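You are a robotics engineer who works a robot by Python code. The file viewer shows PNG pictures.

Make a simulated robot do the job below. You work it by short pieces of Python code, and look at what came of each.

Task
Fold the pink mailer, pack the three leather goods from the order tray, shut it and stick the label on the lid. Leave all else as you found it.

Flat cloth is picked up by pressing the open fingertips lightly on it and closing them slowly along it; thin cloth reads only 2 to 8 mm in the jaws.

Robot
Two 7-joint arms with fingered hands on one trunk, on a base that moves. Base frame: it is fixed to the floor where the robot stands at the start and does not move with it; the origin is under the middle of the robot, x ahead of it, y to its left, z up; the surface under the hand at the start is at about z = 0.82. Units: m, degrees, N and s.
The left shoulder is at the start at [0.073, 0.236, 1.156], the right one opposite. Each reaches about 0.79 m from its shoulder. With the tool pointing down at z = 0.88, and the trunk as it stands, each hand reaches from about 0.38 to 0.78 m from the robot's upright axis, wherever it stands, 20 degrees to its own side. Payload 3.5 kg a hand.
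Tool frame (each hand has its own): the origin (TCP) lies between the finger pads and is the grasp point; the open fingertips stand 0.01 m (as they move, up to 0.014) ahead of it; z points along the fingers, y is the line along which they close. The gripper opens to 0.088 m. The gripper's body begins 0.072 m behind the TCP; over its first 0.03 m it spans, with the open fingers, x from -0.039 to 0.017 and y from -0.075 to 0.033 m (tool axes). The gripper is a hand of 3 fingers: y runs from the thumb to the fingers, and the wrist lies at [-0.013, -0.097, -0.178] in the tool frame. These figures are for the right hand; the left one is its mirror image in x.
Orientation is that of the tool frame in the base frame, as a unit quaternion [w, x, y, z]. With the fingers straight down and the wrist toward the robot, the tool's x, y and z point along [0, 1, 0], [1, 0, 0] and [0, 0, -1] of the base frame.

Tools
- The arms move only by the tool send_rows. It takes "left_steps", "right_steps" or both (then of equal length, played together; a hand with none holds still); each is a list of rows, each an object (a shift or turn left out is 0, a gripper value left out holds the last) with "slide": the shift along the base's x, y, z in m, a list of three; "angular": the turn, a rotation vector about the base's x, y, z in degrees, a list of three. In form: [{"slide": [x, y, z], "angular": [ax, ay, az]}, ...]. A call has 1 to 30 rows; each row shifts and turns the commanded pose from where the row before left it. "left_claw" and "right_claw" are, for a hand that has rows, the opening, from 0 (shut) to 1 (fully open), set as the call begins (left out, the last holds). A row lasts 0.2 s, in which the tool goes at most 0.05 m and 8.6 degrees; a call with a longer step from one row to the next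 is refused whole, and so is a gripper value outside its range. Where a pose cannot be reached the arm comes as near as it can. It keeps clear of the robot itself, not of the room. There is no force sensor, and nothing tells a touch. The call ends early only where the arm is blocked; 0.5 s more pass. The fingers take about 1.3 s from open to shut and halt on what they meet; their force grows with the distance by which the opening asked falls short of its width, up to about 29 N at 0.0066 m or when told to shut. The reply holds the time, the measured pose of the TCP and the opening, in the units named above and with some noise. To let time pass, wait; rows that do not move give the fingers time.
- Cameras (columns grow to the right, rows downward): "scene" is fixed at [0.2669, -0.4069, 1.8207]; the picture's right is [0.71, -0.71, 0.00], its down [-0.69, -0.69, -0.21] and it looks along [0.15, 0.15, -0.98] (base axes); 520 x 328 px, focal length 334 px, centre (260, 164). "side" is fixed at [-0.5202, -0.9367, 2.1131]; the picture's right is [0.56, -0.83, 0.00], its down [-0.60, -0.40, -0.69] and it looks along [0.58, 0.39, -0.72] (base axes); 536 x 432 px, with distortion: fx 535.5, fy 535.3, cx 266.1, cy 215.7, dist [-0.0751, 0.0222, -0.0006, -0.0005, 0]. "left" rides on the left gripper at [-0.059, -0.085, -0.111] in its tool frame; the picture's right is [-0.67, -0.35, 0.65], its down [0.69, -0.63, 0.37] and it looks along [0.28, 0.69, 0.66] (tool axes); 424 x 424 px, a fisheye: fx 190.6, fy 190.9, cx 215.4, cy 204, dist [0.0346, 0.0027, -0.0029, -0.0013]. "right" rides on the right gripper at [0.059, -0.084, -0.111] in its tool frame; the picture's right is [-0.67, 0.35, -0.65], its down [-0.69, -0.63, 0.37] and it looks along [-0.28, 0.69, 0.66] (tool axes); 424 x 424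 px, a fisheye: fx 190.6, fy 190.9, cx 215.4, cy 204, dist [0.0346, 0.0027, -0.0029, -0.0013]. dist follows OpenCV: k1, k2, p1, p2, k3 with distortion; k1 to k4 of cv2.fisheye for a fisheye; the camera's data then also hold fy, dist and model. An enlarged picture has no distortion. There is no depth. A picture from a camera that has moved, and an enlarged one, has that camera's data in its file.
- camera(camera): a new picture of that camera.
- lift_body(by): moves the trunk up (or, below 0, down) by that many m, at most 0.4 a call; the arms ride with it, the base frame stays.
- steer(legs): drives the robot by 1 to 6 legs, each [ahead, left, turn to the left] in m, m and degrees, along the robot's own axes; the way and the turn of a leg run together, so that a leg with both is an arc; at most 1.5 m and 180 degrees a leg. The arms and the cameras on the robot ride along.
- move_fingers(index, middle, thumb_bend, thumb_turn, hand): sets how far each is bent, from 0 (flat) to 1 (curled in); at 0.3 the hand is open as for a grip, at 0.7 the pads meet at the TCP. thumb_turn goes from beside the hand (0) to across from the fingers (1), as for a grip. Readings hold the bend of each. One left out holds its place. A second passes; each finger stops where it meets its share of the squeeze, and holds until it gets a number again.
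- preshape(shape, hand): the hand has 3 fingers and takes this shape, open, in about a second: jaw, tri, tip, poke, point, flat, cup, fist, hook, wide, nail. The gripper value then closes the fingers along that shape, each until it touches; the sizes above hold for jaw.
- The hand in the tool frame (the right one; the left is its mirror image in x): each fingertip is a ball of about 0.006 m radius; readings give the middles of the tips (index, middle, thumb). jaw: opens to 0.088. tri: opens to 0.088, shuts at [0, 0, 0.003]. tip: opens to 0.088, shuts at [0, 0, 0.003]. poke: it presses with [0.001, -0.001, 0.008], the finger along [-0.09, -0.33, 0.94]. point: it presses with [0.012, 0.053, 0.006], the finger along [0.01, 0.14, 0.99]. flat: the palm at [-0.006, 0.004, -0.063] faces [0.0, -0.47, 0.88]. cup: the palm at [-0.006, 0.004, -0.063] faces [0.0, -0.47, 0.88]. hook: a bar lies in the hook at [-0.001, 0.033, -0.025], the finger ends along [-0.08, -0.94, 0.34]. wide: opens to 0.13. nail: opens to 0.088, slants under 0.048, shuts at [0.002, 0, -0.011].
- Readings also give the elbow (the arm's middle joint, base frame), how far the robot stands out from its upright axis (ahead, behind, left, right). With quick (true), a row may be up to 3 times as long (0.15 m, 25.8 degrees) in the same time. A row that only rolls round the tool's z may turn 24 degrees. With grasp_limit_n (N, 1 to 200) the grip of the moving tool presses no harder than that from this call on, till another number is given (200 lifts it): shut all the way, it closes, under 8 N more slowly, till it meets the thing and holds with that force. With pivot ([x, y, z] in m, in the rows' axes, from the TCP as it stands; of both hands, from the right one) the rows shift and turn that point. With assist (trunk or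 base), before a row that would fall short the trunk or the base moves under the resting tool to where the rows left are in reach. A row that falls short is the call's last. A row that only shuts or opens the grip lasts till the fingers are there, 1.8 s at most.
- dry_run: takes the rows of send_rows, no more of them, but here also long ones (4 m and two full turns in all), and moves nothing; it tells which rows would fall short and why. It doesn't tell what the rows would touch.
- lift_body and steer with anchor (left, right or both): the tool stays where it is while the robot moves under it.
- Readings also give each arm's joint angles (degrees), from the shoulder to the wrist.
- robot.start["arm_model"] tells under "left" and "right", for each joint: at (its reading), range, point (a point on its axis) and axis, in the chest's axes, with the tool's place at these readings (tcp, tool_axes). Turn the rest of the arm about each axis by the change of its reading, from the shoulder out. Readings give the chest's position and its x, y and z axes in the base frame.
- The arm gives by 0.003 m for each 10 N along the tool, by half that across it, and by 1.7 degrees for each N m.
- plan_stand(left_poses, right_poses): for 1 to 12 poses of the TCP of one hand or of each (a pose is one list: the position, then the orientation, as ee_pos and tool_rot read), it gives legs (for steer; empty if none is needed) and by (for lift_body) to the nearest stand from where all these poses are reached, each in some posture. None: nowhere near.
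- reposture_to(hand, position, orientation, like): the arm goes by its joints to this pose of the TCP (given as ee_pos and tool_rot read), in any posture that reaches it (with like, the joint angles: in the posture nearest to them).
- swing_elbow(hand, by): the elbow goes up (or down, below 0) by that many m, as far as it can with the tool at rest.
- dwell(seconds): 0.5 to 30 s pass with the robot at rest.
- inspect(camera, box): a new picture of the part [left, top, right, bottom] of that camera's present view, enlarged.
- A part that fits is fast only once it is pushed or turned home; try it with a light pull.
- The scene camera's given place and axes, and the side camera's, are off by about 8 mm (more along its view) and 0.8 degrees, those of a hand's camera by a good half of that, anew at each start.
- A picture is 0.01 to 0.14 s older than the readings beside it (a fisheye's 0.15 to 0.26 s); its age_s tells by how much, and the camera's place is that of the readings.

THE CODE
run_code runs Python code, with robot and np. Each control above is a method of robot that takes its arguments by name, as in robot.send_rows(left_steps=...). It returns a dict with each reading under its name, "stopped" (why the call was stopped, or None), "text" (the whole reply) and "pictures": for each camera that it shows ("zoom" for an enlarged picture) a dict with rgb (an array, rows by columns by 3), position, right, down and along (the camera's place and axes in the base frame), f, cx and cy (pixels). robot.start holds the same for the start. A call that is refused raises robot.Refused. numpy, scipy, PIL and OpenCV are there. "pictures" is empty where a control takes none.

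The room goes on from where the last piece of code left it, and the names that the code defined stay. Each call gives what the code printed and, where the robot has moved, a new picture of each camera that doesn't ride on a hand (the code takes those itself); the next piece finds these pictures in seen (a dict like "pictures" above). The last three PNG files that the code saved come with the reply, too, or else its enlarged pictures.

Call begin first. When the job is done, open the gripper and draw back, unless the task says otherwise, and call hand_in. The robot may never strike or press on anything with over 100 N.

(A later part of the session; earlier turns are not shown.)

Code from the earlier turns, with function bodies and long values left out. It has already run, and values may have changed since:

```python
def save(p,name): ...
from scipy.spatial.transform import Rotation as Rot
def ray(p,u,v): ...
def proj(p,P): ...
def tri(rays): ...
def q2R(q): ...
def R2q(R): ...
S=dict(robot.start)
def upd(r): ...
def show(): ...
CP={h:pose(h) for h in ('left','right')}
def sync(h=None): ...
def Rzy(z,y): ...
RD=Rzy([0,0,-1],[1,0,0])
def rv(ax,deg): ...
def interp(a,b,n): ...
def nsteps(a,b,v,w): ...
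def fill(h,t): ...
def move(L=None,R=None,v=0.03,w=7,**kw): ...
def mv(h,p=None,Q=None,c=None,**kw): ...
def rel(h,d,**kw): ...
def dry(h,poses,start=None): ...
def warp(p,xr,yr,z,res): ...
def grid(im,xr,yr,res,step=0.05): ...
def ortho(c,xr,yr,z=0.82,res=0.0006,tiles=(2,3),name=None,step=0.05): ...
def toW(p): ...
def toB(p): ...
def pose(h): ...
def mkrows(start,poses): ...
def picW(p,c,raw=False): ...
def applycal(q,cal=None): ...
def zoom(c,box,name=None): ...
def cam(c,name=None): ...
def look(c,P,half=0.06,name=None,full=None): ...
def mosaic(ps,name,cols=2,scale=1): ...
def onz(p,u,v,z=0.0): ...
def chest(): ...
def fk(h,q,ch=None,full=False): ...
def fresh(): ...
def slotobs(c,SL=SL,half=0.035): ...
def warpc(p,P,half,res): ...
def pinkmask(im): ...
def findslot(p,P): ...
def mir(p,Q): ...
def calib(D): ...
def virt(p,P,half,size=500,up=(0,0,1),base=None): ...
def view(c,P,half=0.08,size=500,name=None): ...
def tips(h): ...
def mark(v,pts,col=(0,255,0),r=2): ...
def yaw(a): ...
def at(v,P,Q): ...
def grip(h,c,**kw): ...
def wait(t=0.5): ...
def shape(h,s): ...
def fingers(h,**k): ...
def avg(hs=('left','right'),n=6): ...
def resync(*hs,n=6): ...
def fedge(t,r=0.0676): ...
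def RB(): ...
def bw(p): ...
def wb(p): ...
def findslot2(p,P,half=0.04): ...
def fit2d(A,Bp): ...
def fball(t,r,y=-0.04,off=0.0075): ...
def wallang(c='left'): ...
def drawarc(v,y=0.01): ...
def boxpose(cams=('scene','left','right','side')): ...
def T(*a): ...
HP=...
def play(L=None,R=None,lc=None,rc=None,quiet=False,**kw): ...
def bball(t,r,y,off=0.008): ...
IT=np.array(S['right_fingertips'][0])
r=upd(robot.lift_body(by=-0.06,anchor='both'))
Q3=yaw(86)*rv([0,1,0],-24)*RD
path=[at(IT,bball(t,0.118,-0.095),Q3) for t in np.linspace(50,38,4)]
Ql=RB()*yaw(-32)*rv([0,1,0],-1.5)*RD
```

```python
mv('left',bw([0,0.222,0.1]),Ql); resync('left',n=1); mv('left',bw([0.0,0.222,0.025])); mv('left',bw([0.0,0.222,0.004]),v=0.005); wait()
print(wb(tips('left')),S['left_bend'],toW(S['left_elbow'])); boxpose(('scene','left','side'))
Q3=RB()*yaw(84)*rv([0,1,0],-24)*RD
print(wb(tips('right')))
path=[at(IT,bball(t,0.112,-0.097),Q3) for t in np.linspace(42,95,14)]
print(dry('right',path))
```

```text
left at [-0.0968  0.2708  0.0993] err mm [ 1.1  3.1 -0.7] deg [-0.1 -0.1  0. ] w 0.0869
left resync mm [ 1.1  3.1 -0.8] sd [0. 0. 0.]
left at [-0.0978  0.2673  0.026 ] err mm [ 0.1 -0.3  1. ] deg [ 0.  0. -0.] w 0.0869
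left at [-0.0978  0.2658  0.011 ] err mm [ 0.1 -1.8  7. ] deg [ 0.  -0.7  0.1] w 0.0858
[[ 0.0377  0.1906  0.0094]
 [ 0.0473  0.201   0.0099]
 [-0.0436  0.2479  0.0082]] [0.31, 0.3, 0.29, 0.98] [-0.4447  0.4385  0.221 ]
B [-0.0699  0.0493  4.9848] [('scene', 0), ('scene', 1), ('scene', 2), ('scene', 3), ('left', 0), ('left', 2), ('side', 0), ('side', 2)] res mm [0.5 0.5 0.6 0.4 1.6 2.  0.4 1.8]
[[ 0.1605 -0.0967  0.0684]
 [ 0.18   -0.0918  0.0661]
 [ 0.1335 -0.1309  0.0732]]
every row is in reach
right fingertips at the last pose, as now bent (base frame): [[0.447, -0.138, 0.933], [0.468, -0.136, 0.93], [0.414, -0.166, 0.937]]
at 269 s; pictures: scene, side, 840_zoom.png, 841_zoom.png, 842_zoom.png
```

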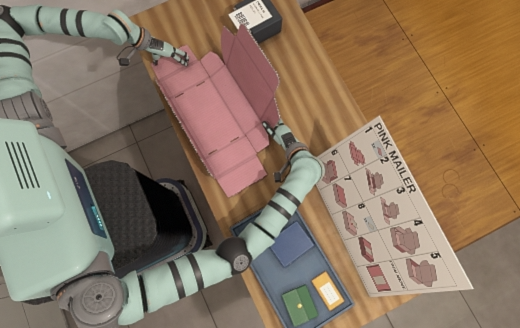

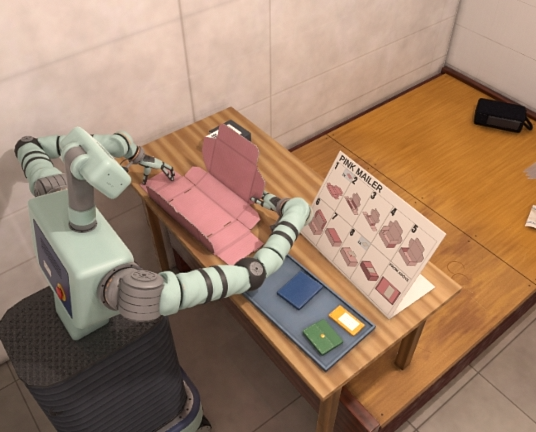

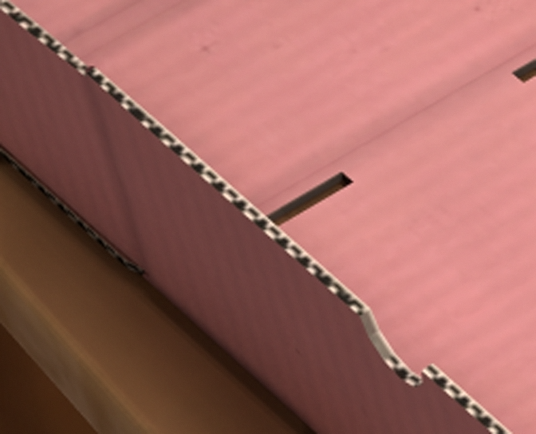

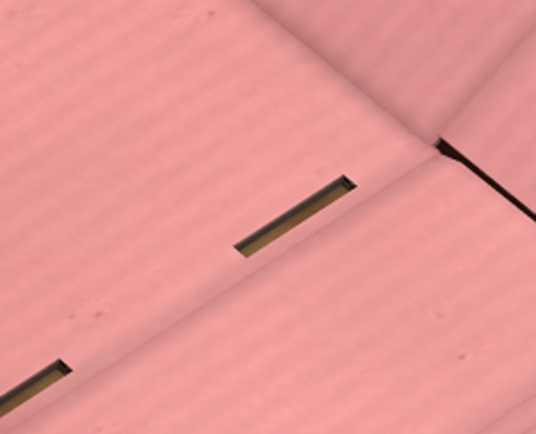

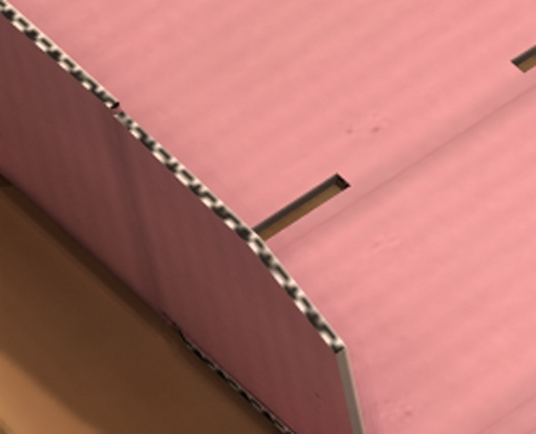

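```python
play(R=path); wait(); boxpose(('scene','left'))
def drawback(v,y=-0.1124):
    for t in range(0,181,10): mark(v,[bball(t,0.0676,y,0)],col=(255,0,0) if t==90 else (0,255,0))
    mark(v,[bball(0,0,y,0)],col=(0,0,255)); return v
mosaic([view('side',[0.0,-0.0,0.1],0.25),drawback(view('right',bw([0.06,-0.1,0.06]),0.12)),drawback(view('left',bw([0.06,0.1,0.06]),0.12),0.1124)],'a.png',cols=3)
```

```text
right at [ 0.018  -0.1077  0.062 ] err mm [-2.3 -2.1 -0.6] deg [-0.3 -0.2 -0.5] w 0.0
B [-0.0755  0.0476  2.809 ] [('scene', 3), ('left', 0)] res mm [0.1 0.1]
at 275 s; pictures: scene, side, a.png
```

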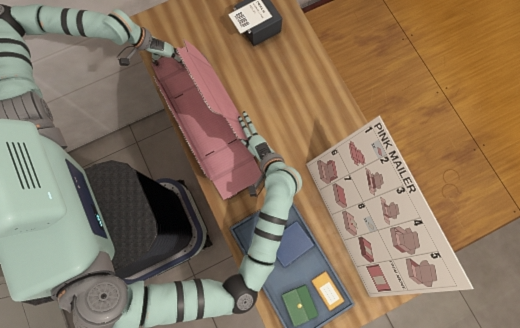

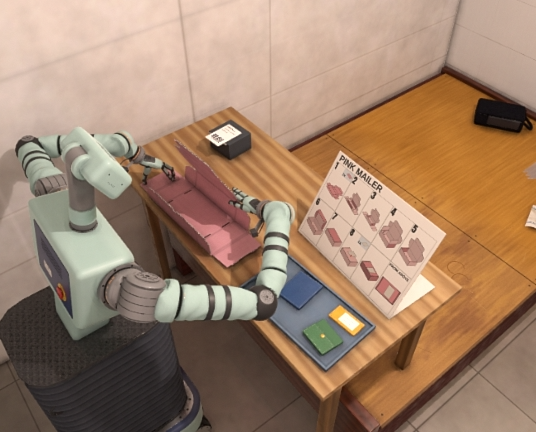

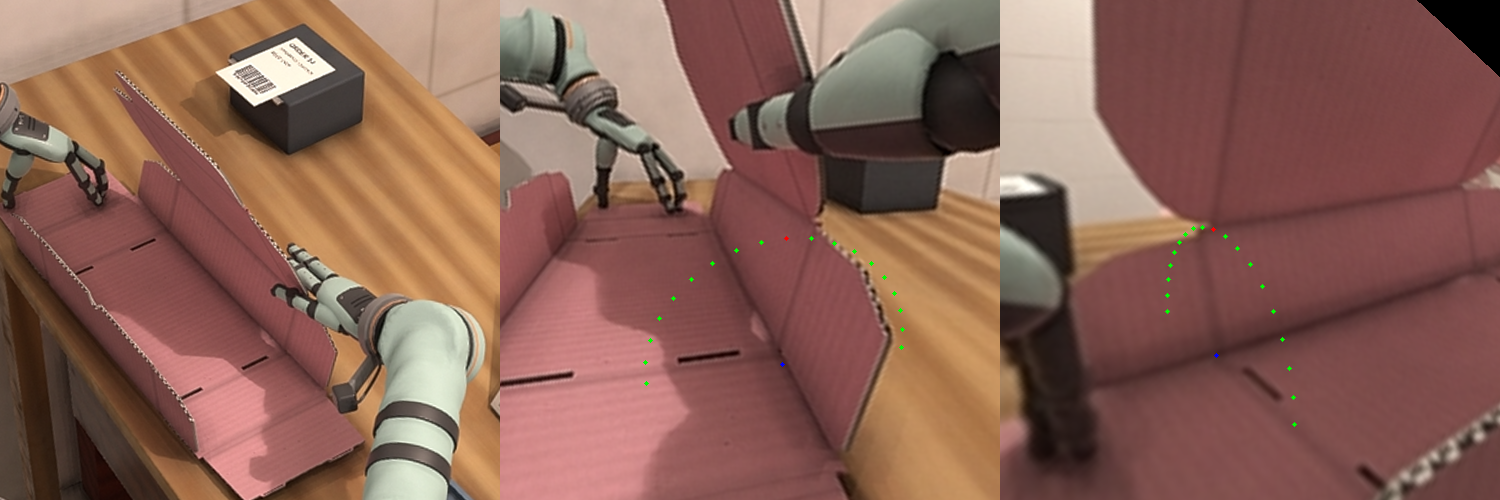

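```python
print(wb(tips('right')))
Q3=RB()*yaw(88)*rv([0,1,0],-24)*RD
move(R=at(IT,bball(88,0.115,-0.112),Q3),v=0.008,w=3)
fingers('right',thumb_turn=1.0,thumb_bend=0.55)
ps=[view('side',[0.0,-0.06,0.1],0.15)]
fingers('right',thumb_turn=1.0,thumb_bend=0.9)
ps+=[view('side',[0.0,-0.06,0.1],0.15),drawback(view('right',bw([0.06,-0.1,0.08]),0.12))]
mosaic(ps,'a.png',cols=3); print(wb(tips('right')))
```

```text
[[ 0.0804 -0.0921  0.1146]
 [ 0.099  -0.0862  0.1117]
 [ 0.0534 -0.1297  0.1183]]
right at [ 0.026  -0.1261  0.0647] err mm [-1.7 -1.8 -0.3] deg [-0.3 -0.5 -0.2] w 0.0
right bend [0.0, 0.0, 0.59, 0.35] tips [[0.0104, 0.0808, -0.0207], [-0.0093, 0.0876, -0.0138], [0.0578, -0.0197, -0.0153]]
right bend [0.0, 0.0, 0.91, 0.29] tips [[0.0104, 0.0808, -0.0207], [-0.0096, 0.0882, -0.0145], [0.0375, 0.0235, -0.0257]]
[[ 0.0845 -0.1124  0.1159]
 [ 0.1048 -0.1039  0.1134]
 [ 0.0555 -0.1658  0.0973]]
at 283 s; pictures: scene, side, a.png
```

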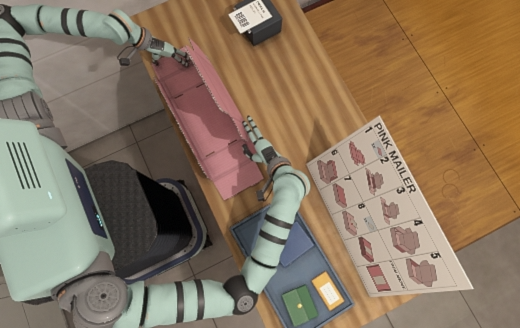

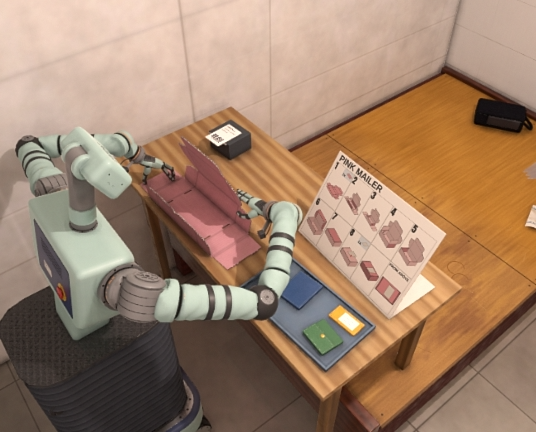

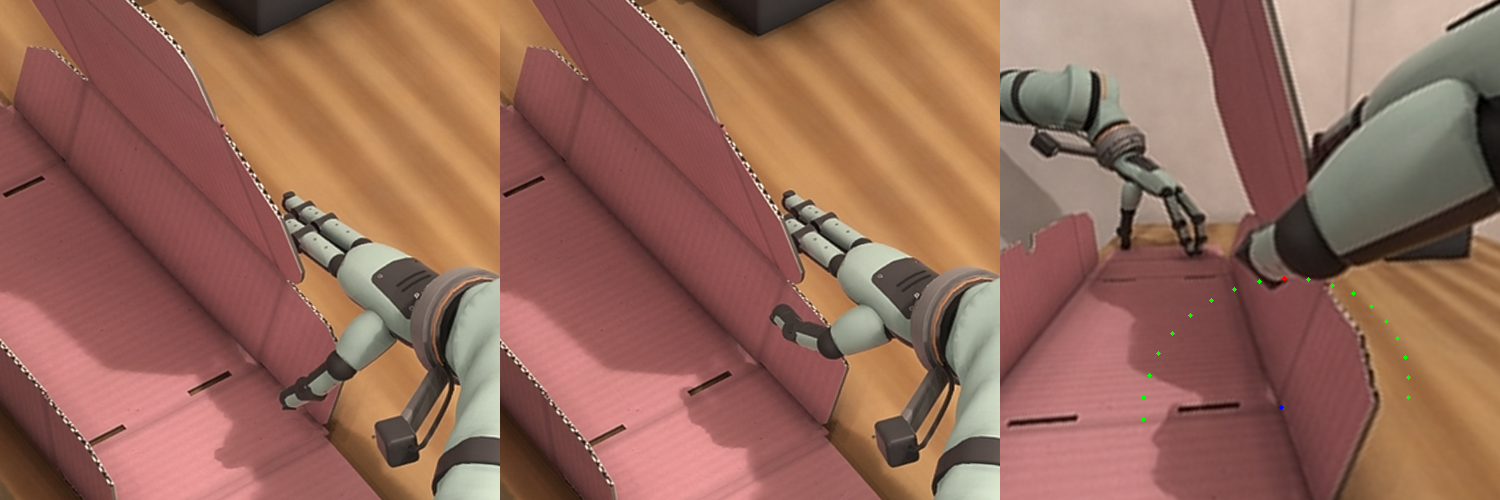

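```python
r=upd(robot.move_fingers(hand='right',thumb_turn=1.0)); print([l for l in r['text'].split('\n') if 'right' in l or 'thumb' in l]); wait(1); print(S['right_bend'],S['right_fingertips'])
mosaic([view('side',[0.0,-0.06,0.1],0.15),view('right',bw([0.06,-0.15,0.1]),0.1)],'a.png')
```

```text
['right_ee_pos: [0.434, -0.2248, 0.8846]', 'right_tool_rot: [0.036, 0.153, 0.967, 0.202]', 'right_gripper_width: 0.0491', 'right_shape: fingers', 'right_bend: [0.0, 0.0, 0.99, 0.29]', 'right_fingertips: [[0.0104, 0.0808, -0.0207], [-0.0095, 0.0894, -0.0156], [0.0386, 0.0242, -0.0253]]', 'right_joint angles: [68.2, 40.1, -42.6, 79.2, 131.4, -71.3, -37.7]', 'right_elbow: [0.1252, -0.4716, 0.973]']
[0.0, 0.0, 0.99, 0.29] [[0.0104, 0.0808, -0.0207], [-0.0095, 0.0894, -0.0156], [0.0382, 0.023, -0.0246]]
at 288 s; pictures: scene, side, a.png
```

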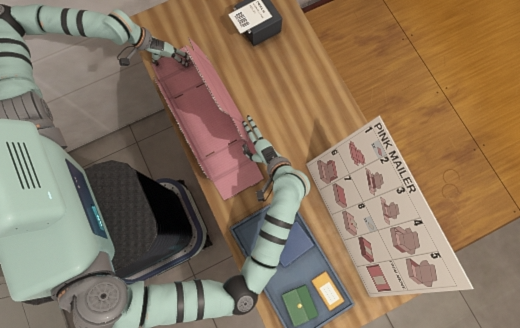

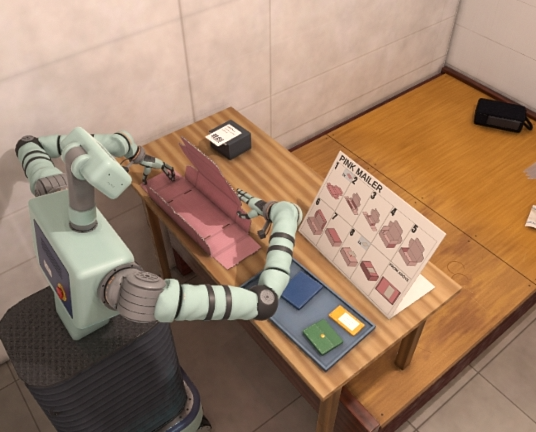

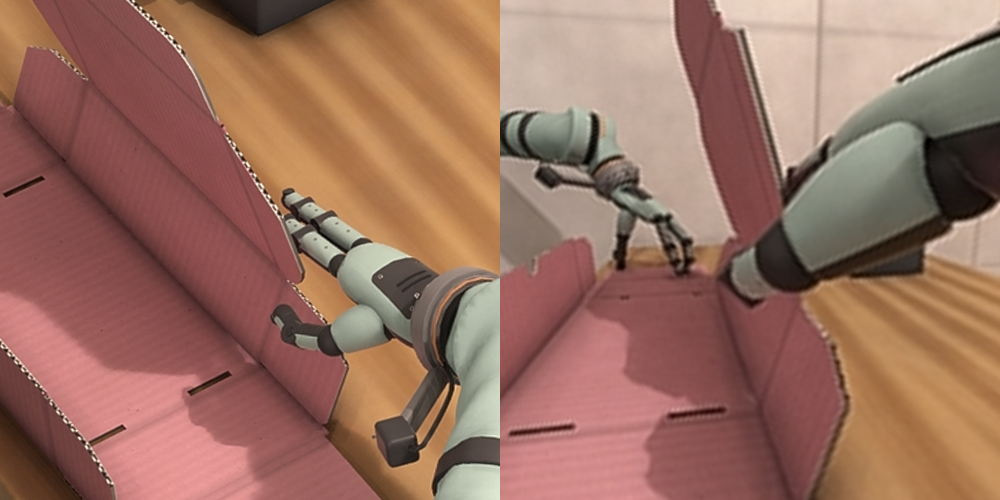

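```python
Q4=RB()*yaw(75)*rv([0,1,0],-24)*RD
move(R=at(IT,bw([0.11,-0.13,0.115]),Q3),v=0.01); move(R=at(IT,bw([0.15,-0.145,0.11]),Q4),v=0.01,w=4); move(R=at(IT,bw([0.15,-0.20,0.11]),Q4),v=0.015); wait(1)
boxpose(('scene','left'))
def drawlid(v,tb,y=-0.1046):
    t=np.radians(tb); H=np.array([0.074+0.0676*np.cos(t),y,0.0015+0.0676*np.sin(t)])
    for a in range(0,181,10):
        mark(v,[bw(H+0.1432*np.array([np.cos(np.radians(a)),0,np.sin(np.radians(a))]))],col=(255,0,0) if a==90 else (0,255,255))
    return v
mosaic([view('side',[0.0,-0.0,0.1],0.25),drawlid(drawback(view('right',bw([0.1,-0.1,0.1]),0.16)),40),drawback(view('left',bw([0.06,0.1,0.06]),0.12),0.1124)],'a.png',cols=3)
```

```text
right at [ 0.0511 -0.1426  0.0635] err mm [-1.4 -1.6 -0.3] deg [-0.2 -0.4  0.1] w 0.0495
right at [ 0.0777 -0.1558  0.0574] err mm [-0.9 -0.7 -1.4] deg [-0.4 -0.2  0. ] w 0.0482
right at [ 0.0791 -0.2105  0.0565] err mm [-2.2 -0.4 -2.3] deg [-0.4 -0.2  0. ] w 0.0486
B [-0.0755  0.0459  3.0713] [('scene', 0), ('scene', 1), ('scene', 2), ('scene', 3), ('left', 0), ('left', 2)] res mm [0.4 0.2 0.6 0.3 1.2 0.3]
at 298 s; pictures: scene, side, a.png
```

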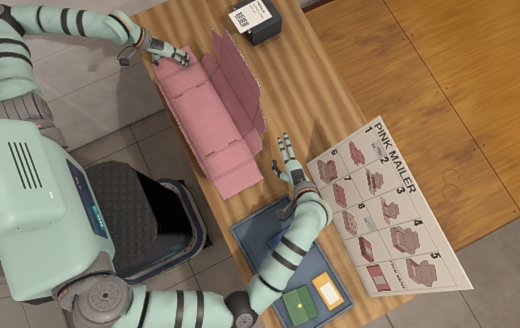

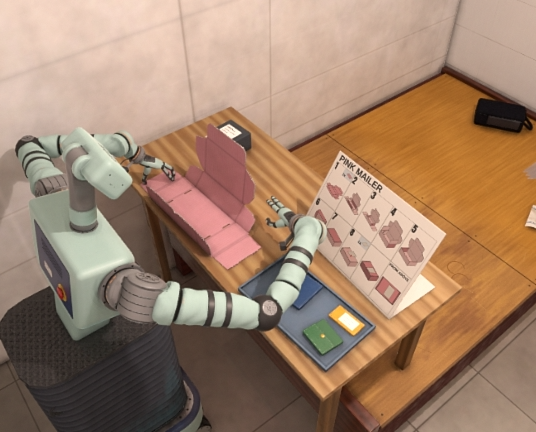

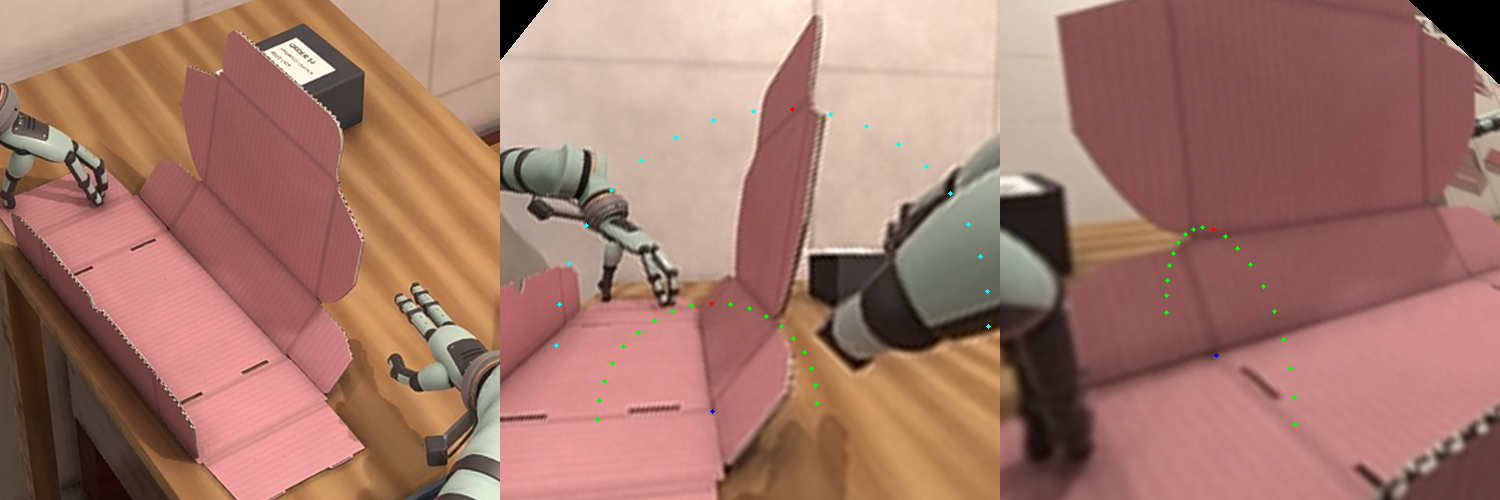

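```python
rel('left',[0,0,0.025],v=0.008); rel('left',[0,0,0.075])
Ql=RB()*yaw(-65)*rv([0,1,0],-1.5)*RD
mv('left',bw([-0.027,-0.005,0.10]),Ql); resync('left',n=1)
mv('left',bw([-0.027,-0.005,0.025])); mv('left',bw([-0.027,-0.005,0.004]),v=0.005); wait(); print(wb(tips('left')))
shape('right','flat'); fingers('right',index=0.17)
IT=np.array(S['right_fingertips'][0])
DH=np.array([0,0.79,0.613]); NH=np.array([0,-0.613,0.79])
def Rhand(d,n):
    d=np.array(d,float);d/=np.linalg.norm(d);n=np.array(n,float);n-=d*(n@d);n/=np.linalg.norm(n)
    A=np.stack([DH/np.linalg.norm(DH),NH/np.linalg.norm(NH),np.cross(DH,NH)/np.linalg.norm(np.cross(DH,NH))],1)
    return Rot.from_matrix(np.stack([d,n,np.cross(d,n)],1)@A.T)
def dirv(az,el): az,el=np.radians([az,el]); return np.array([np.cos(az)*np.cos(el),np.sin(az)*np.cos(el),np.sin(el)])
Q5=RB()*Rhand(dirv(86,-14),[-1,0,0]); Q6=RB()*Rhand(dirv(86,-14),[-1,0,-0.3])
p0=at(IT,bw([0.14,-0.2,0.09]),Q5); p1=at(IT,bw([0.135,-0.085,0.04]),Q5); p2=at(IT,bball(130,0.055,-0.085),Q6)
for t in (p1,p2): print({k:wb(t[0]+t[1].apply(v)).round(3) for k,v in HP.items()})
print(dry('right',[p0,p1,p2]))
```

```text
left at [-0.0977  0.2656  0.0297] err mm [ 0.2 -2.   0.7] deg [-0.   0.   0.1] w 0.0859
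left at [-0.0973  0.265   0.1028] err mm [ 0.6 -2.6 -1.2] deg [ 0.1 -0.1  0.1] w 0.0828
left at [-0.1019  0.0381  0.0984] err mm [ 0.3 -1.3 -1.6] deg [-0.4  0.1 -0.2] w 0.0828
left resync mm [ 0.3 -1.3 -1.6] sd [0. 0. 0.]
left at [-0.1022  0.0395  0.0252] err mm [0.1 0.1 0.2] deg [ 0. -0.  0.] w 0.0828
left at [-0.1031  0.0382  0.0101] err mm [-0.8 -1.3  6.1] deg [ 0.  -0.4  0. ] w 0.0821
[[-0.0122 -0.0519  0.0081]
 [ 0.0015 -0.0471  0.0089]
 [-0.0484  0.0396  0.0068]]
right bend [0.17, 0.01, 0.33, 0.05] tips [[0.0072, 0.065, -0.0057], [-0.0083, 0.0867, -0.0127], [0.0351, 0.0482, -0.0404]]
{'cam': array([ 0.115, -0.248,  0.134]), 'flange': array([ 0.141, -0.251,  0.061]), 'wrist': array([ 0.156, -0.318,  0.078]), 'idx': array([ 0.157, -0.081,  0.041]), 'th': array([ 0.149, -0.113,  0.073])}
{'cam': array([ 0.01 , -0.248,  0.139]), 'flange': array([ 0.055, -0.25 ,  0.075]), 'wrist': array([ 0.07 , -0.316,  0.097]), 'idx': array([ 0.065, -0.08 ,  0.056]), 'th': array([ 0.051, -0.111,  0.085])}
every row is in reach
right fingertips at the last pose, as now bent (base frame): [[0.412, -0.123, 0.867], [0.438, -0.121, 0.855], [0.41, -0.15, 0.906]]
at 312 s; pictures: scene, side
```

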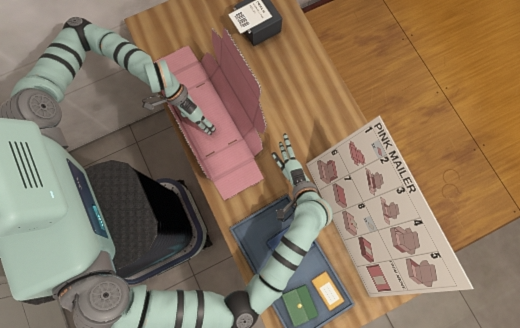

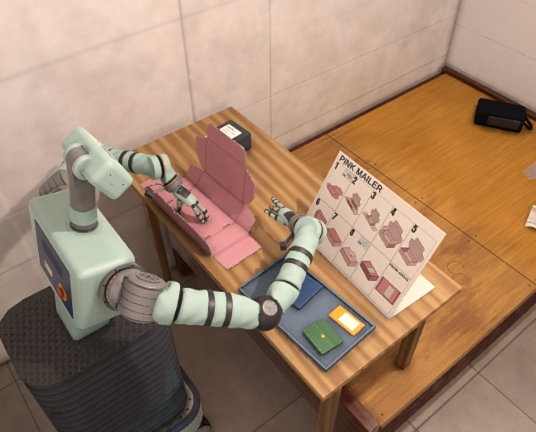

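```python
Q5=RB()*Rhand(dirv(78,-18),[-1,0,0]); Q6=RB()*Rhand(dirv(86,-17),[-1,0,-0.3])
move(R=at(IT,bw([0.15,-0.19,0.10]),Q5),w=6); resync('right',n=1)
move(R=at(IT,bw([0.145,-0.17,0.05]),Q5),v=0.015); move(R=at(IT,bw([0.133,-0.085,0.04]),Q5),v=0.015); wait()
mosaic([view('side',[0.02,-0.1,0.06],0.22),drawback(view('right',bw([0.1,-0.1,0.05]),0.1))],'a.png'); show()
```

```text
right at [ 0.0349 -0.1759  0.1038] err mm [ 1.3  1.2 -1.4] deg [-0.5  0.1  0.4] w 0.0324
right resync mm [ 1.3  1.5 -1.2] sd [0. 0. 0.]
right at [ 0.026  -0.1591  0.0551] err mm [-1.6 -1.7 -0.1] deg [ 0.2 -0.3  0.4] w 0.0324
right at [ 0.0089 -0.0744  0.0451] err mm [-2.1 -1.2 -0.1] deg [ 0.2 -0.3  0.4] w 0.0324
left [-0.1014  0.0395  0.0098] x [ 0.88  0.47 -0.  ] y [ 0.47 -0.88  0.03] z [ 0.01 -0.03 -1.  ] w 0.0787 jaw 
   j [45.3, 63.7, -36.6, 127.1, 90.1, -71.1, 20.8] elb [0.2953, 0.3548, 0.9701]
right [ 0.01   -0.074   0.0441] x [-0.02  0.31  0.95] y [ 0.72  0.66 -0.2 ] z [-0.69  0.68 -0.24] w 0.0324 fingers 
   j [62.5, 24.3, -33.0, 60.9, 136.7, -81.9, 36.3] elb [0.1351, -0.4076, 0.9163]
t 319.8 stopped None base [-0.0892, -0.0204, -18.8] chest [-0.0553, -0.0324, 1.0811]
at 321 s; pictures: scene, side, a.png
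```

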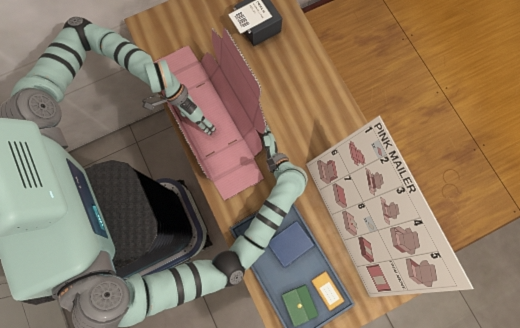

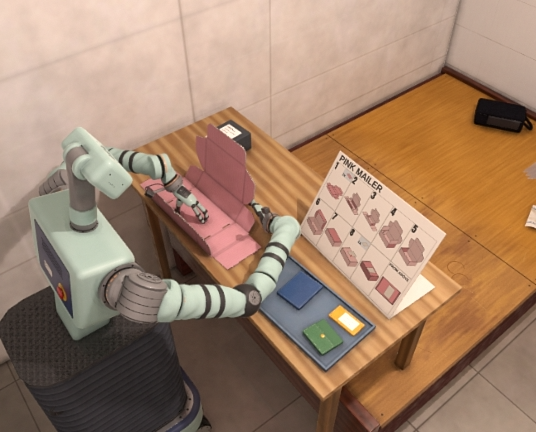

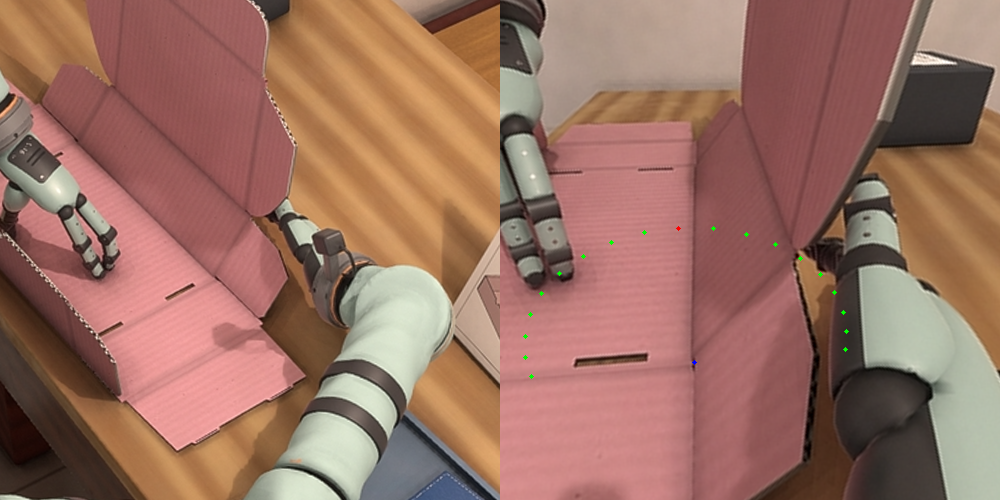

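```python
def slerp(A,Bq,s): return Rot.from_rotvec((Bq*A.inv()).as_rotvec()*np.clip(s,0,1))*A
def bpath(a,b,n): return [at(IT,bball(t,0.055,-0.085),slerp(Q5,Q6,(t-50)/70)) for t in np.linspace(a,b,n)]
play(R=bpath(48,110,13)); wait(); boxpose(('scene','right'))
mosaic([view('side',[-0.02,0,0.1],0.22),drawlid(drawback(view('right',bw([0.04,-0.1,0.08]),0.11)),108)],'a.png'); print(S['right_fingertips'],toW(S['right_elbow']))
```

```text
right at [-0.0522 -0.0876  0.053 ] err mm [-1.1 -2.2  0.8] deg [ 0.5 -0.2 -0.5] w 0.0326
too few [('scene', 3), ('right', 3)] [array([-0.0399, -0.109 ,  0.0027]), array([-0.0415, -0.1064,  0.0027])]
[[0.0049, 0.0725, -0.0104], [-0.0092, 0.0879, -0.015], [0.0351, 0.0482, -0.0404]] [-0.2172 -0.4272  0.0813]
at 328 s; pictures: scene, side, a.png
```

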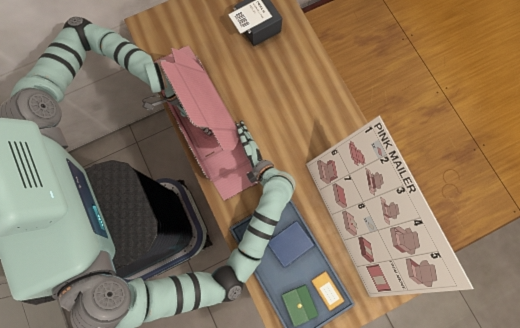

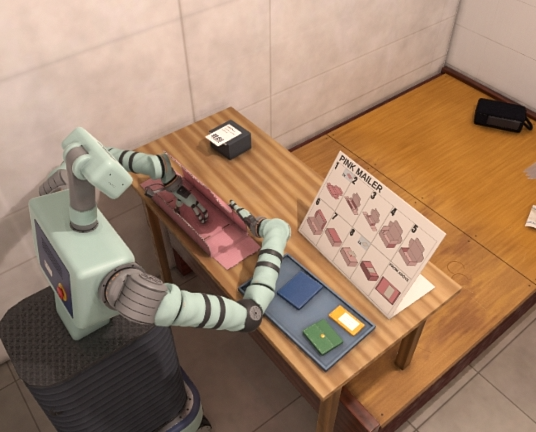

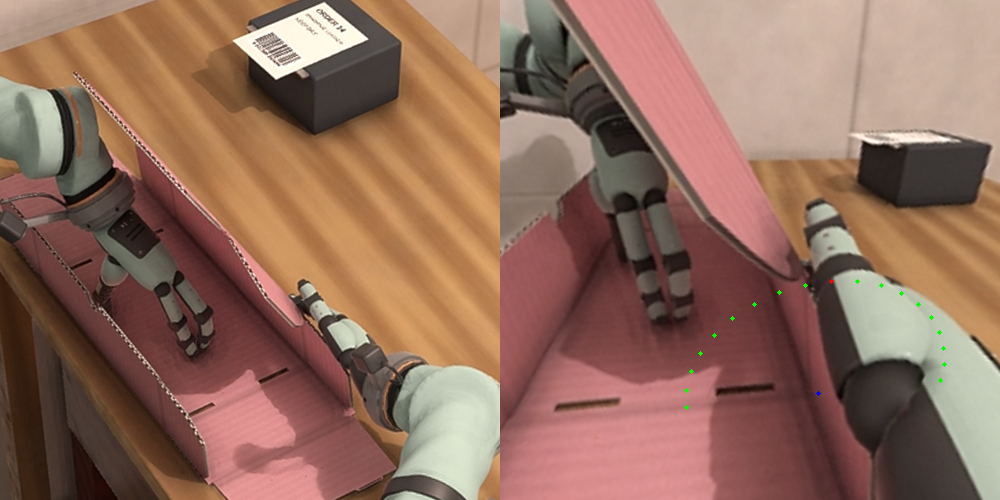

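```python
Q6=RB()*Rhand(dirv(90,-17),[-1,0,-0.4])
play(R=bpath(114,132,6)); wait(); boxpose(('scene','right'))
mosaic([view('side',[-0.02,0,0.1],0.22),drawlid(drawback(view('right',bw([0.02,-0.1,0.08]),0.11)),120)],'a.png'); print(S['right_fingertips'],toW(S['right_elbow']),wb(tips('right')))
```

```text
right at [-0.0641 -0.0938  0.0414] err mm [-0.2 -2.7  1.3] deg [ 0.9 -0.4 -0.8] w 0.0318
too few [('scene', 3), ('right', 3)] [array([-0.04  , -0.109 ,  0.0027]), array([-0.0403, -0.1069,  0.0027])]
[[0.0064, 0.0724, -0.012], [-0.0092, 0.0879, -0.015], [0.0351, 0.0482, -0.0404]] [-0.2156 -0.4218  0.0816] [[ 0.0523 -0.086   0.0522]
 [ 0.0692 -0.0791  0.0395]
 [ 0.0484 -0.1128  0.0907]]
at 334 s; pictures: scene, side, a.png
```

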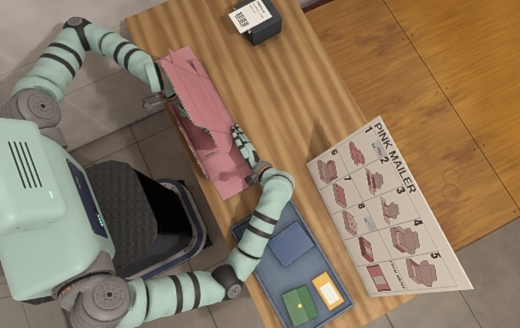

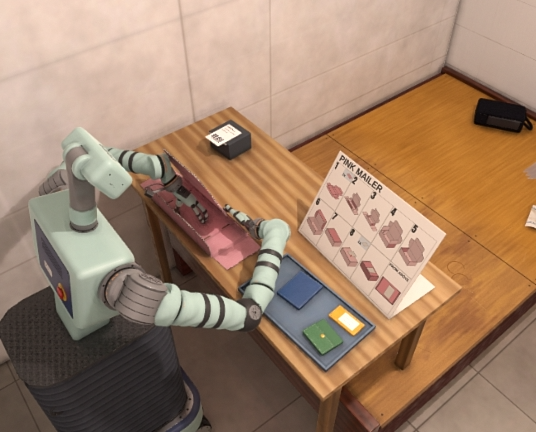

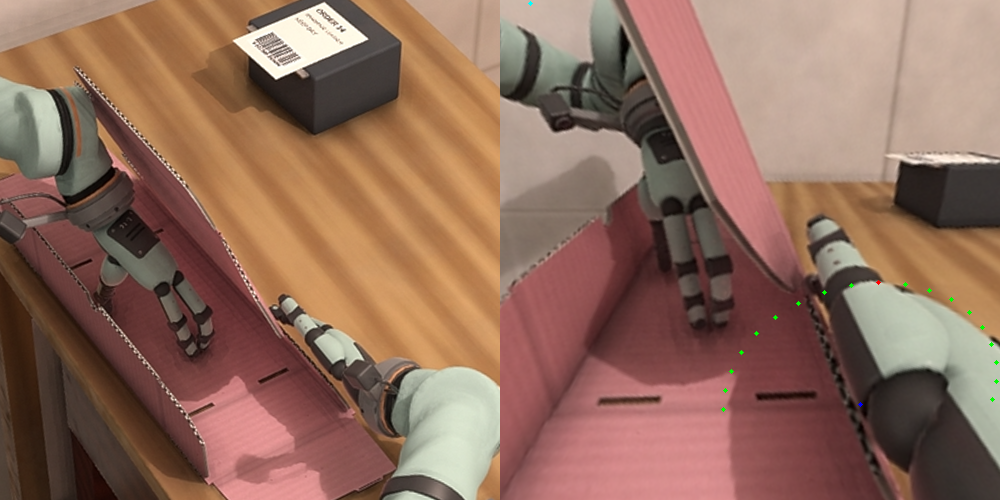

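```python
Q7=RB()*Rhand(dirv(90,-17),[-1,0,-0.6])
play(R=[at(IT,bball(t,0.057,-0.085),slerp(Q6,Q7,(t-132)/12)) for t in np.linspace(135,145,4)]); wait()
ps=[drawlid(drawback(view('right',bw([0.02,-0.1,0.08]),0.11)),130)]; print(wb(tips('right')))
play(R=bpath(135,62,10)); wait(1); boxpose(('scene','right'))
ps+=[drawlid(drawback(view('right',bw([0.06,-0.1,0.11]),0.13)),90),view('side',[-0.02,0,0.1],0.22)]
mosaic(ps,'a.png',cols=3)
```

```text
right at [-0.0694 -0.096   0.0306] err mm [ 1.7 -2.9  2.9] deg [ 0.5 -0.4 -0.7] w 0.0327
[[ 0.0448 -0.0856  0.0474]
 [ 0.0605 -0.0783  0.0373]
 [ 0.0339 -0.1127  0.0852]]
Traceback (most recent call last):
  File "code60", line 5, in <module>
    play(R=bpath(135,62,10)); wait(1); boxpose(('scene','right'))
    ~~~~^^^^^^^^^^^^^^^^^^^^
  File "code44", line 11, in play
    r=upd(robot.send_rows(**a))
          ~~~~~~~~~~~~~~~^^^^^
Refused: row 1 steps farther than a row can; nothing moved
at 338 s; pictures: scene, side
```

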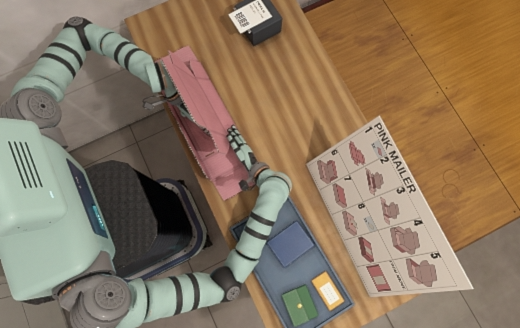

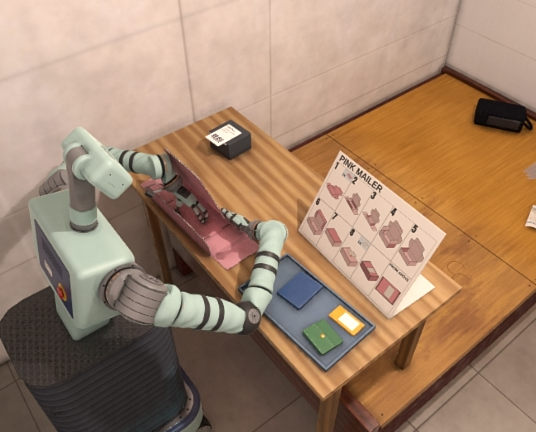

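```python
_play=play
def play(L=None,R=None,vmax=0.04,wmax=8,**kw):
    n=len(L) if L else len(R); LL=[];RR=[]; a=dict(CP)
    for i in range(n):
        k=max(nsteps(a[h],X[i],vmax,wmax) for h,X in (('left',L),('right',R)) if X)
        if L: LL+=interp(a['left'],L[i],k); a['left']=(np.array(L[i][0]),L[i][1])
        if R: RR+=interp(a['right'],R[i],k); a['right']=(np.array(R[i][0]),R[i][1])
    return _play(LL or None,RR or None,**kw)
play(R=bpath(135,62,10)); wait(1); boxpose(('scene','right'))
ps+=[drawlid(drawback(view('right',bw([0.06,-0.1,0.11]),0.13)),90),view('side',[-0.02,0,0.1],0.22)]
mosaic(ps,'a.png',cols=3)
```

```text
right at [-0.0134 -0.0789  0.0484] err mm [-0.3 -1.8 -0.6] deg [0.2 0.1 0. ] w 0.0344
B [-0.0759  0.0454  2.862 ] [('scene', 3), ('right', 2), ('right', 3)] res mm [0.3 0.1 0.2]
at 346 s; pictures: scene, side, a.png
```

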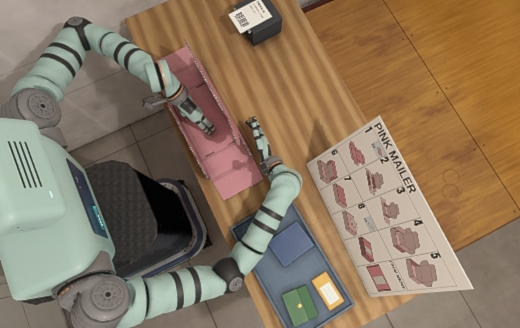

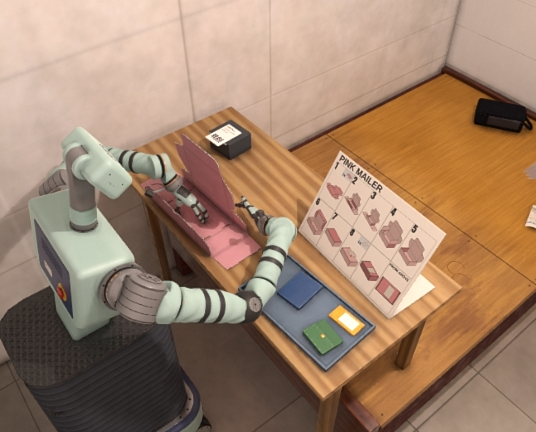

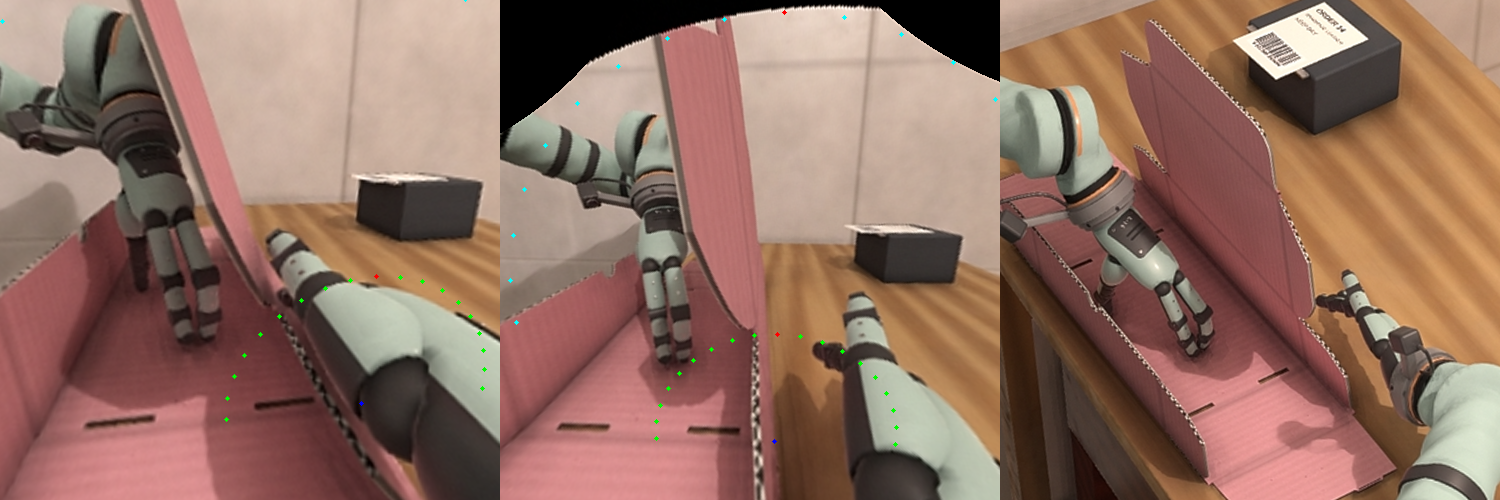

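```python
Q8=RB()*Rhand(dirv(62,-12),[-1,0,0])
MT=np.array(S['right_fingertips'][1])
move(R=at(MT,bw([0.12,-0.21,0.08]),Q5),v=0.025)
move(R=at(MT,bw([0.06,-0.21,0.185]),Q8),v=0.025)
move(R=at(MT,bw([-0.0,-0.19,0.19]),Q8),v=0.025)
move(R=at(MT,bw([0.02,-0.08,0.19]),Q8),v=0.02)
def lpush(t): return at(MT,bball(t,0.19,-0.08,off=-0.008),Q8)
print(dry('right',[lpush(100),lpush(80),lpush(60)]))
play(R=[lpush(t) for t in np.linspace(100,70,11)]); wait()
def bview():
    return [drawback(view('right',bw([0.07,-0.11,0.05]),0.06)),drawlid(drawback(view('side',bw([0.07,-0.05,0.12]),0.16)),90)]
ps=bview()
play(R=[lpush(t) for t in np.linspace(73,106,7)]); wait(1); ps+=bview(); boxpose(('scene','right')); mosaic(ps,'a.png')
```

```text
right at [-0.0226 -0.2045  0.1027] err mm [-3.  -1.4 -0.6] deg [ 0.  -0.2 -0. ] w 0.0344
right at [-0.0925 -0.1879  0.199 ] err mm [-2.  -1.8 -0.4] deg [-0.   0.  -0.1] w 0.0344
right at [-0.1561 -0.173   0.2045] err mm [-4.7 -3.9  0.1] deg [-0.   0.1  0. ] w 0.0344
right at [-0.1403 -0.058   0.2034] err mm [-3.4  0.3 -1. ] deg [-0.   0.1  0.2] w 0.0344
every row is in reach
right fingertips at the last pose, as now bent (base frame): [[0.497, -0.142, 1.003], [0.524, -0.151, 0.99], [0.49, -0.172, 1.042]]
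right at [-0.0282 -0.054   0.1962] err mm [-2.6 -1.3 -1. ] deg [-0.1  0.   0.2] w 0.0344
right at [-0.1464 -0.061   0.1958] err mm [-3.4 -2.5 -0.5] deg [ 0.1  0.  -0.1] w 0.0344
B [-0.0756  0.0457  2.4788] [('scene', 0), ('scene', 2), ('right', 3)] res mm [0.4 0.5 0.7]
at 364 s; pictures: scene, side, a.png
```

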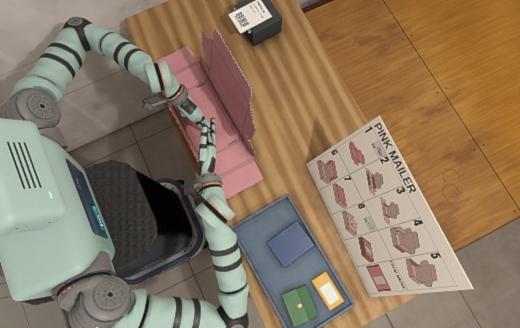

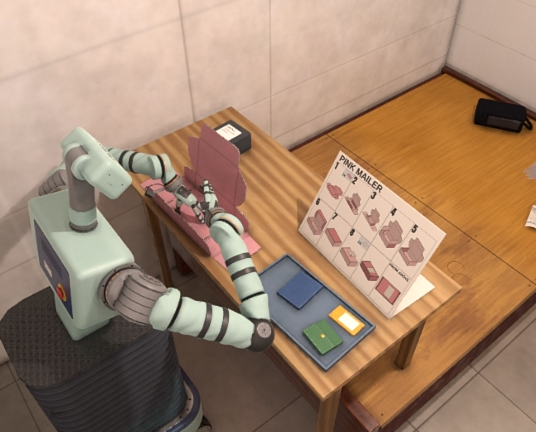

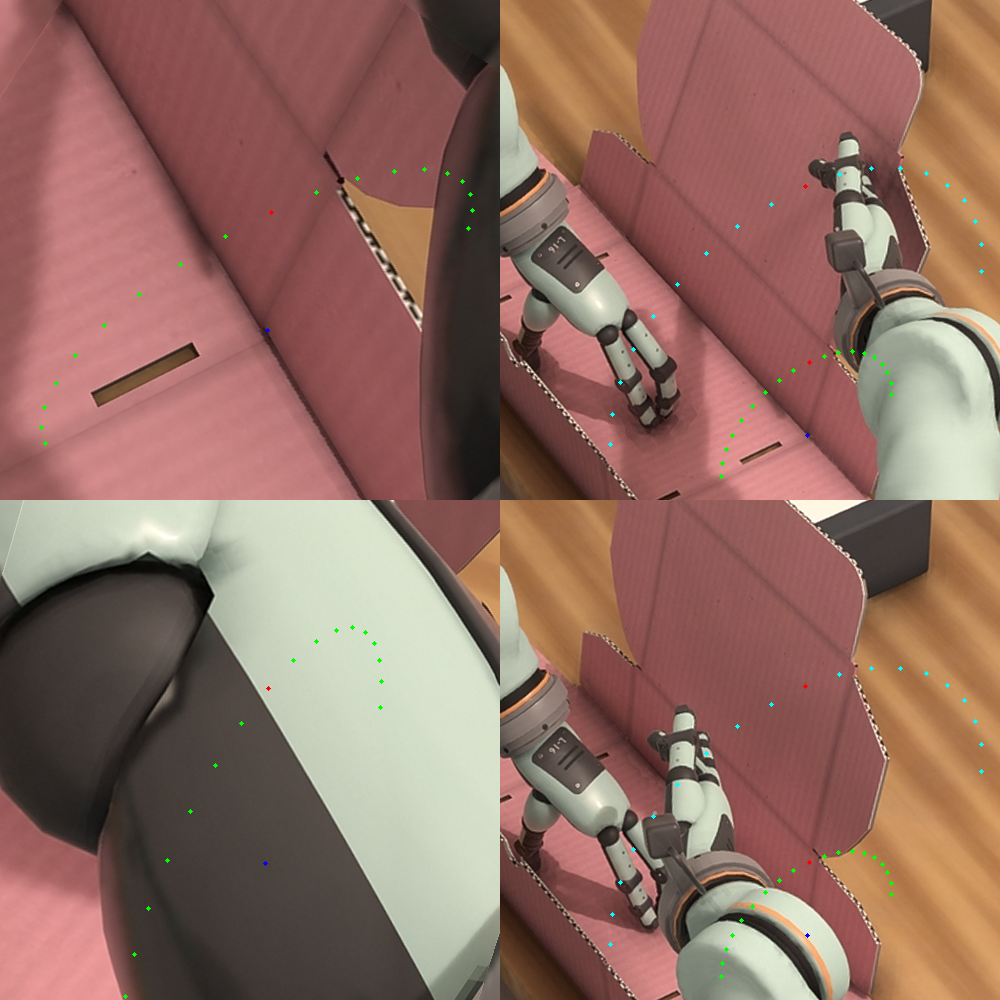

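```python
CP['right']=(CP['right'][0]+[-0.002,-0.001,-0.0005],CP['right'][1])
move(R=at(MT,bw([0.0,-0.20,0.19]),Q8)); move(R=at(MT,bw([0.06,-0.215,0.17]),Q8))
move(R=at(IT,bw([0.135,-0.205,0.08]),Q5),v=0.025); move(R=at(IT,bw([0.125,-0.15,0.052]),Q5),v=0.02); play(R=bpath(55,60,2),vmax=0.015); wait()
def sview(): return drawlid(drawback(view('right',bw([0.07,-0.11,0.105]),0.12)),90)
ps=[sview()]
play(R=bpath(68,126,11)); wait(); ps+=[sview()]; print(wb(tips('right'))[0])
play(R=bpath(118,60,8)); wait(1); ps+=[sview()]; boxpose(('scene','right')); mosaic(ps,'a.png',cols=3)
```

```text
right at [-0.154  -0.1791  0.2034] err mm [-2.2 -0.2 -1. ] deg [ 0.1  0.  -0.1] w 0.0344
right at [-0.0927 -0.1903  0.1849] err mm [-1.4  1.   0.5] deg [0.1 0.  0.1] w 0.0344
right at [ 0.0149 -0.1954  0.0854] err mm [-2.4 -0.9  0.2] deg [0.6 0.2 0.1] w 0.0344
right at [ 0.0045 -0.1399  0.0575] err mm [-0.5  0.   0.3] deg [ 0.3 -0.1 -0.1] w 0.0344
right at [-0.0122 -0.0791  0.0492] err mm [ 0.5 -1.2  0.9] deg [ 0.1 -0.2 -0.1] w 0.0344
right at [-0.0597 -0.0924  0.0446] err mm [ 0.1 -0.9  1.5] deg [ 0.4 -0.  -0.3] w 0.0341
[ 0.052  -0.0863  0.0497]
right at [-0.0126 -0.0782  0.0484] err mm [ 0.1 -0.3  0.1] deg [ 0.1  0.  -0. ] w 0.0345
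B [-0.0753  0.0449  2.7524] [('scene', 2), ('scene', 3), ('right', 2), ('right', 3)] res mm [0.1 0.6 0.2 0.4]
at 382 s; pictures: scene, side, a.png
```

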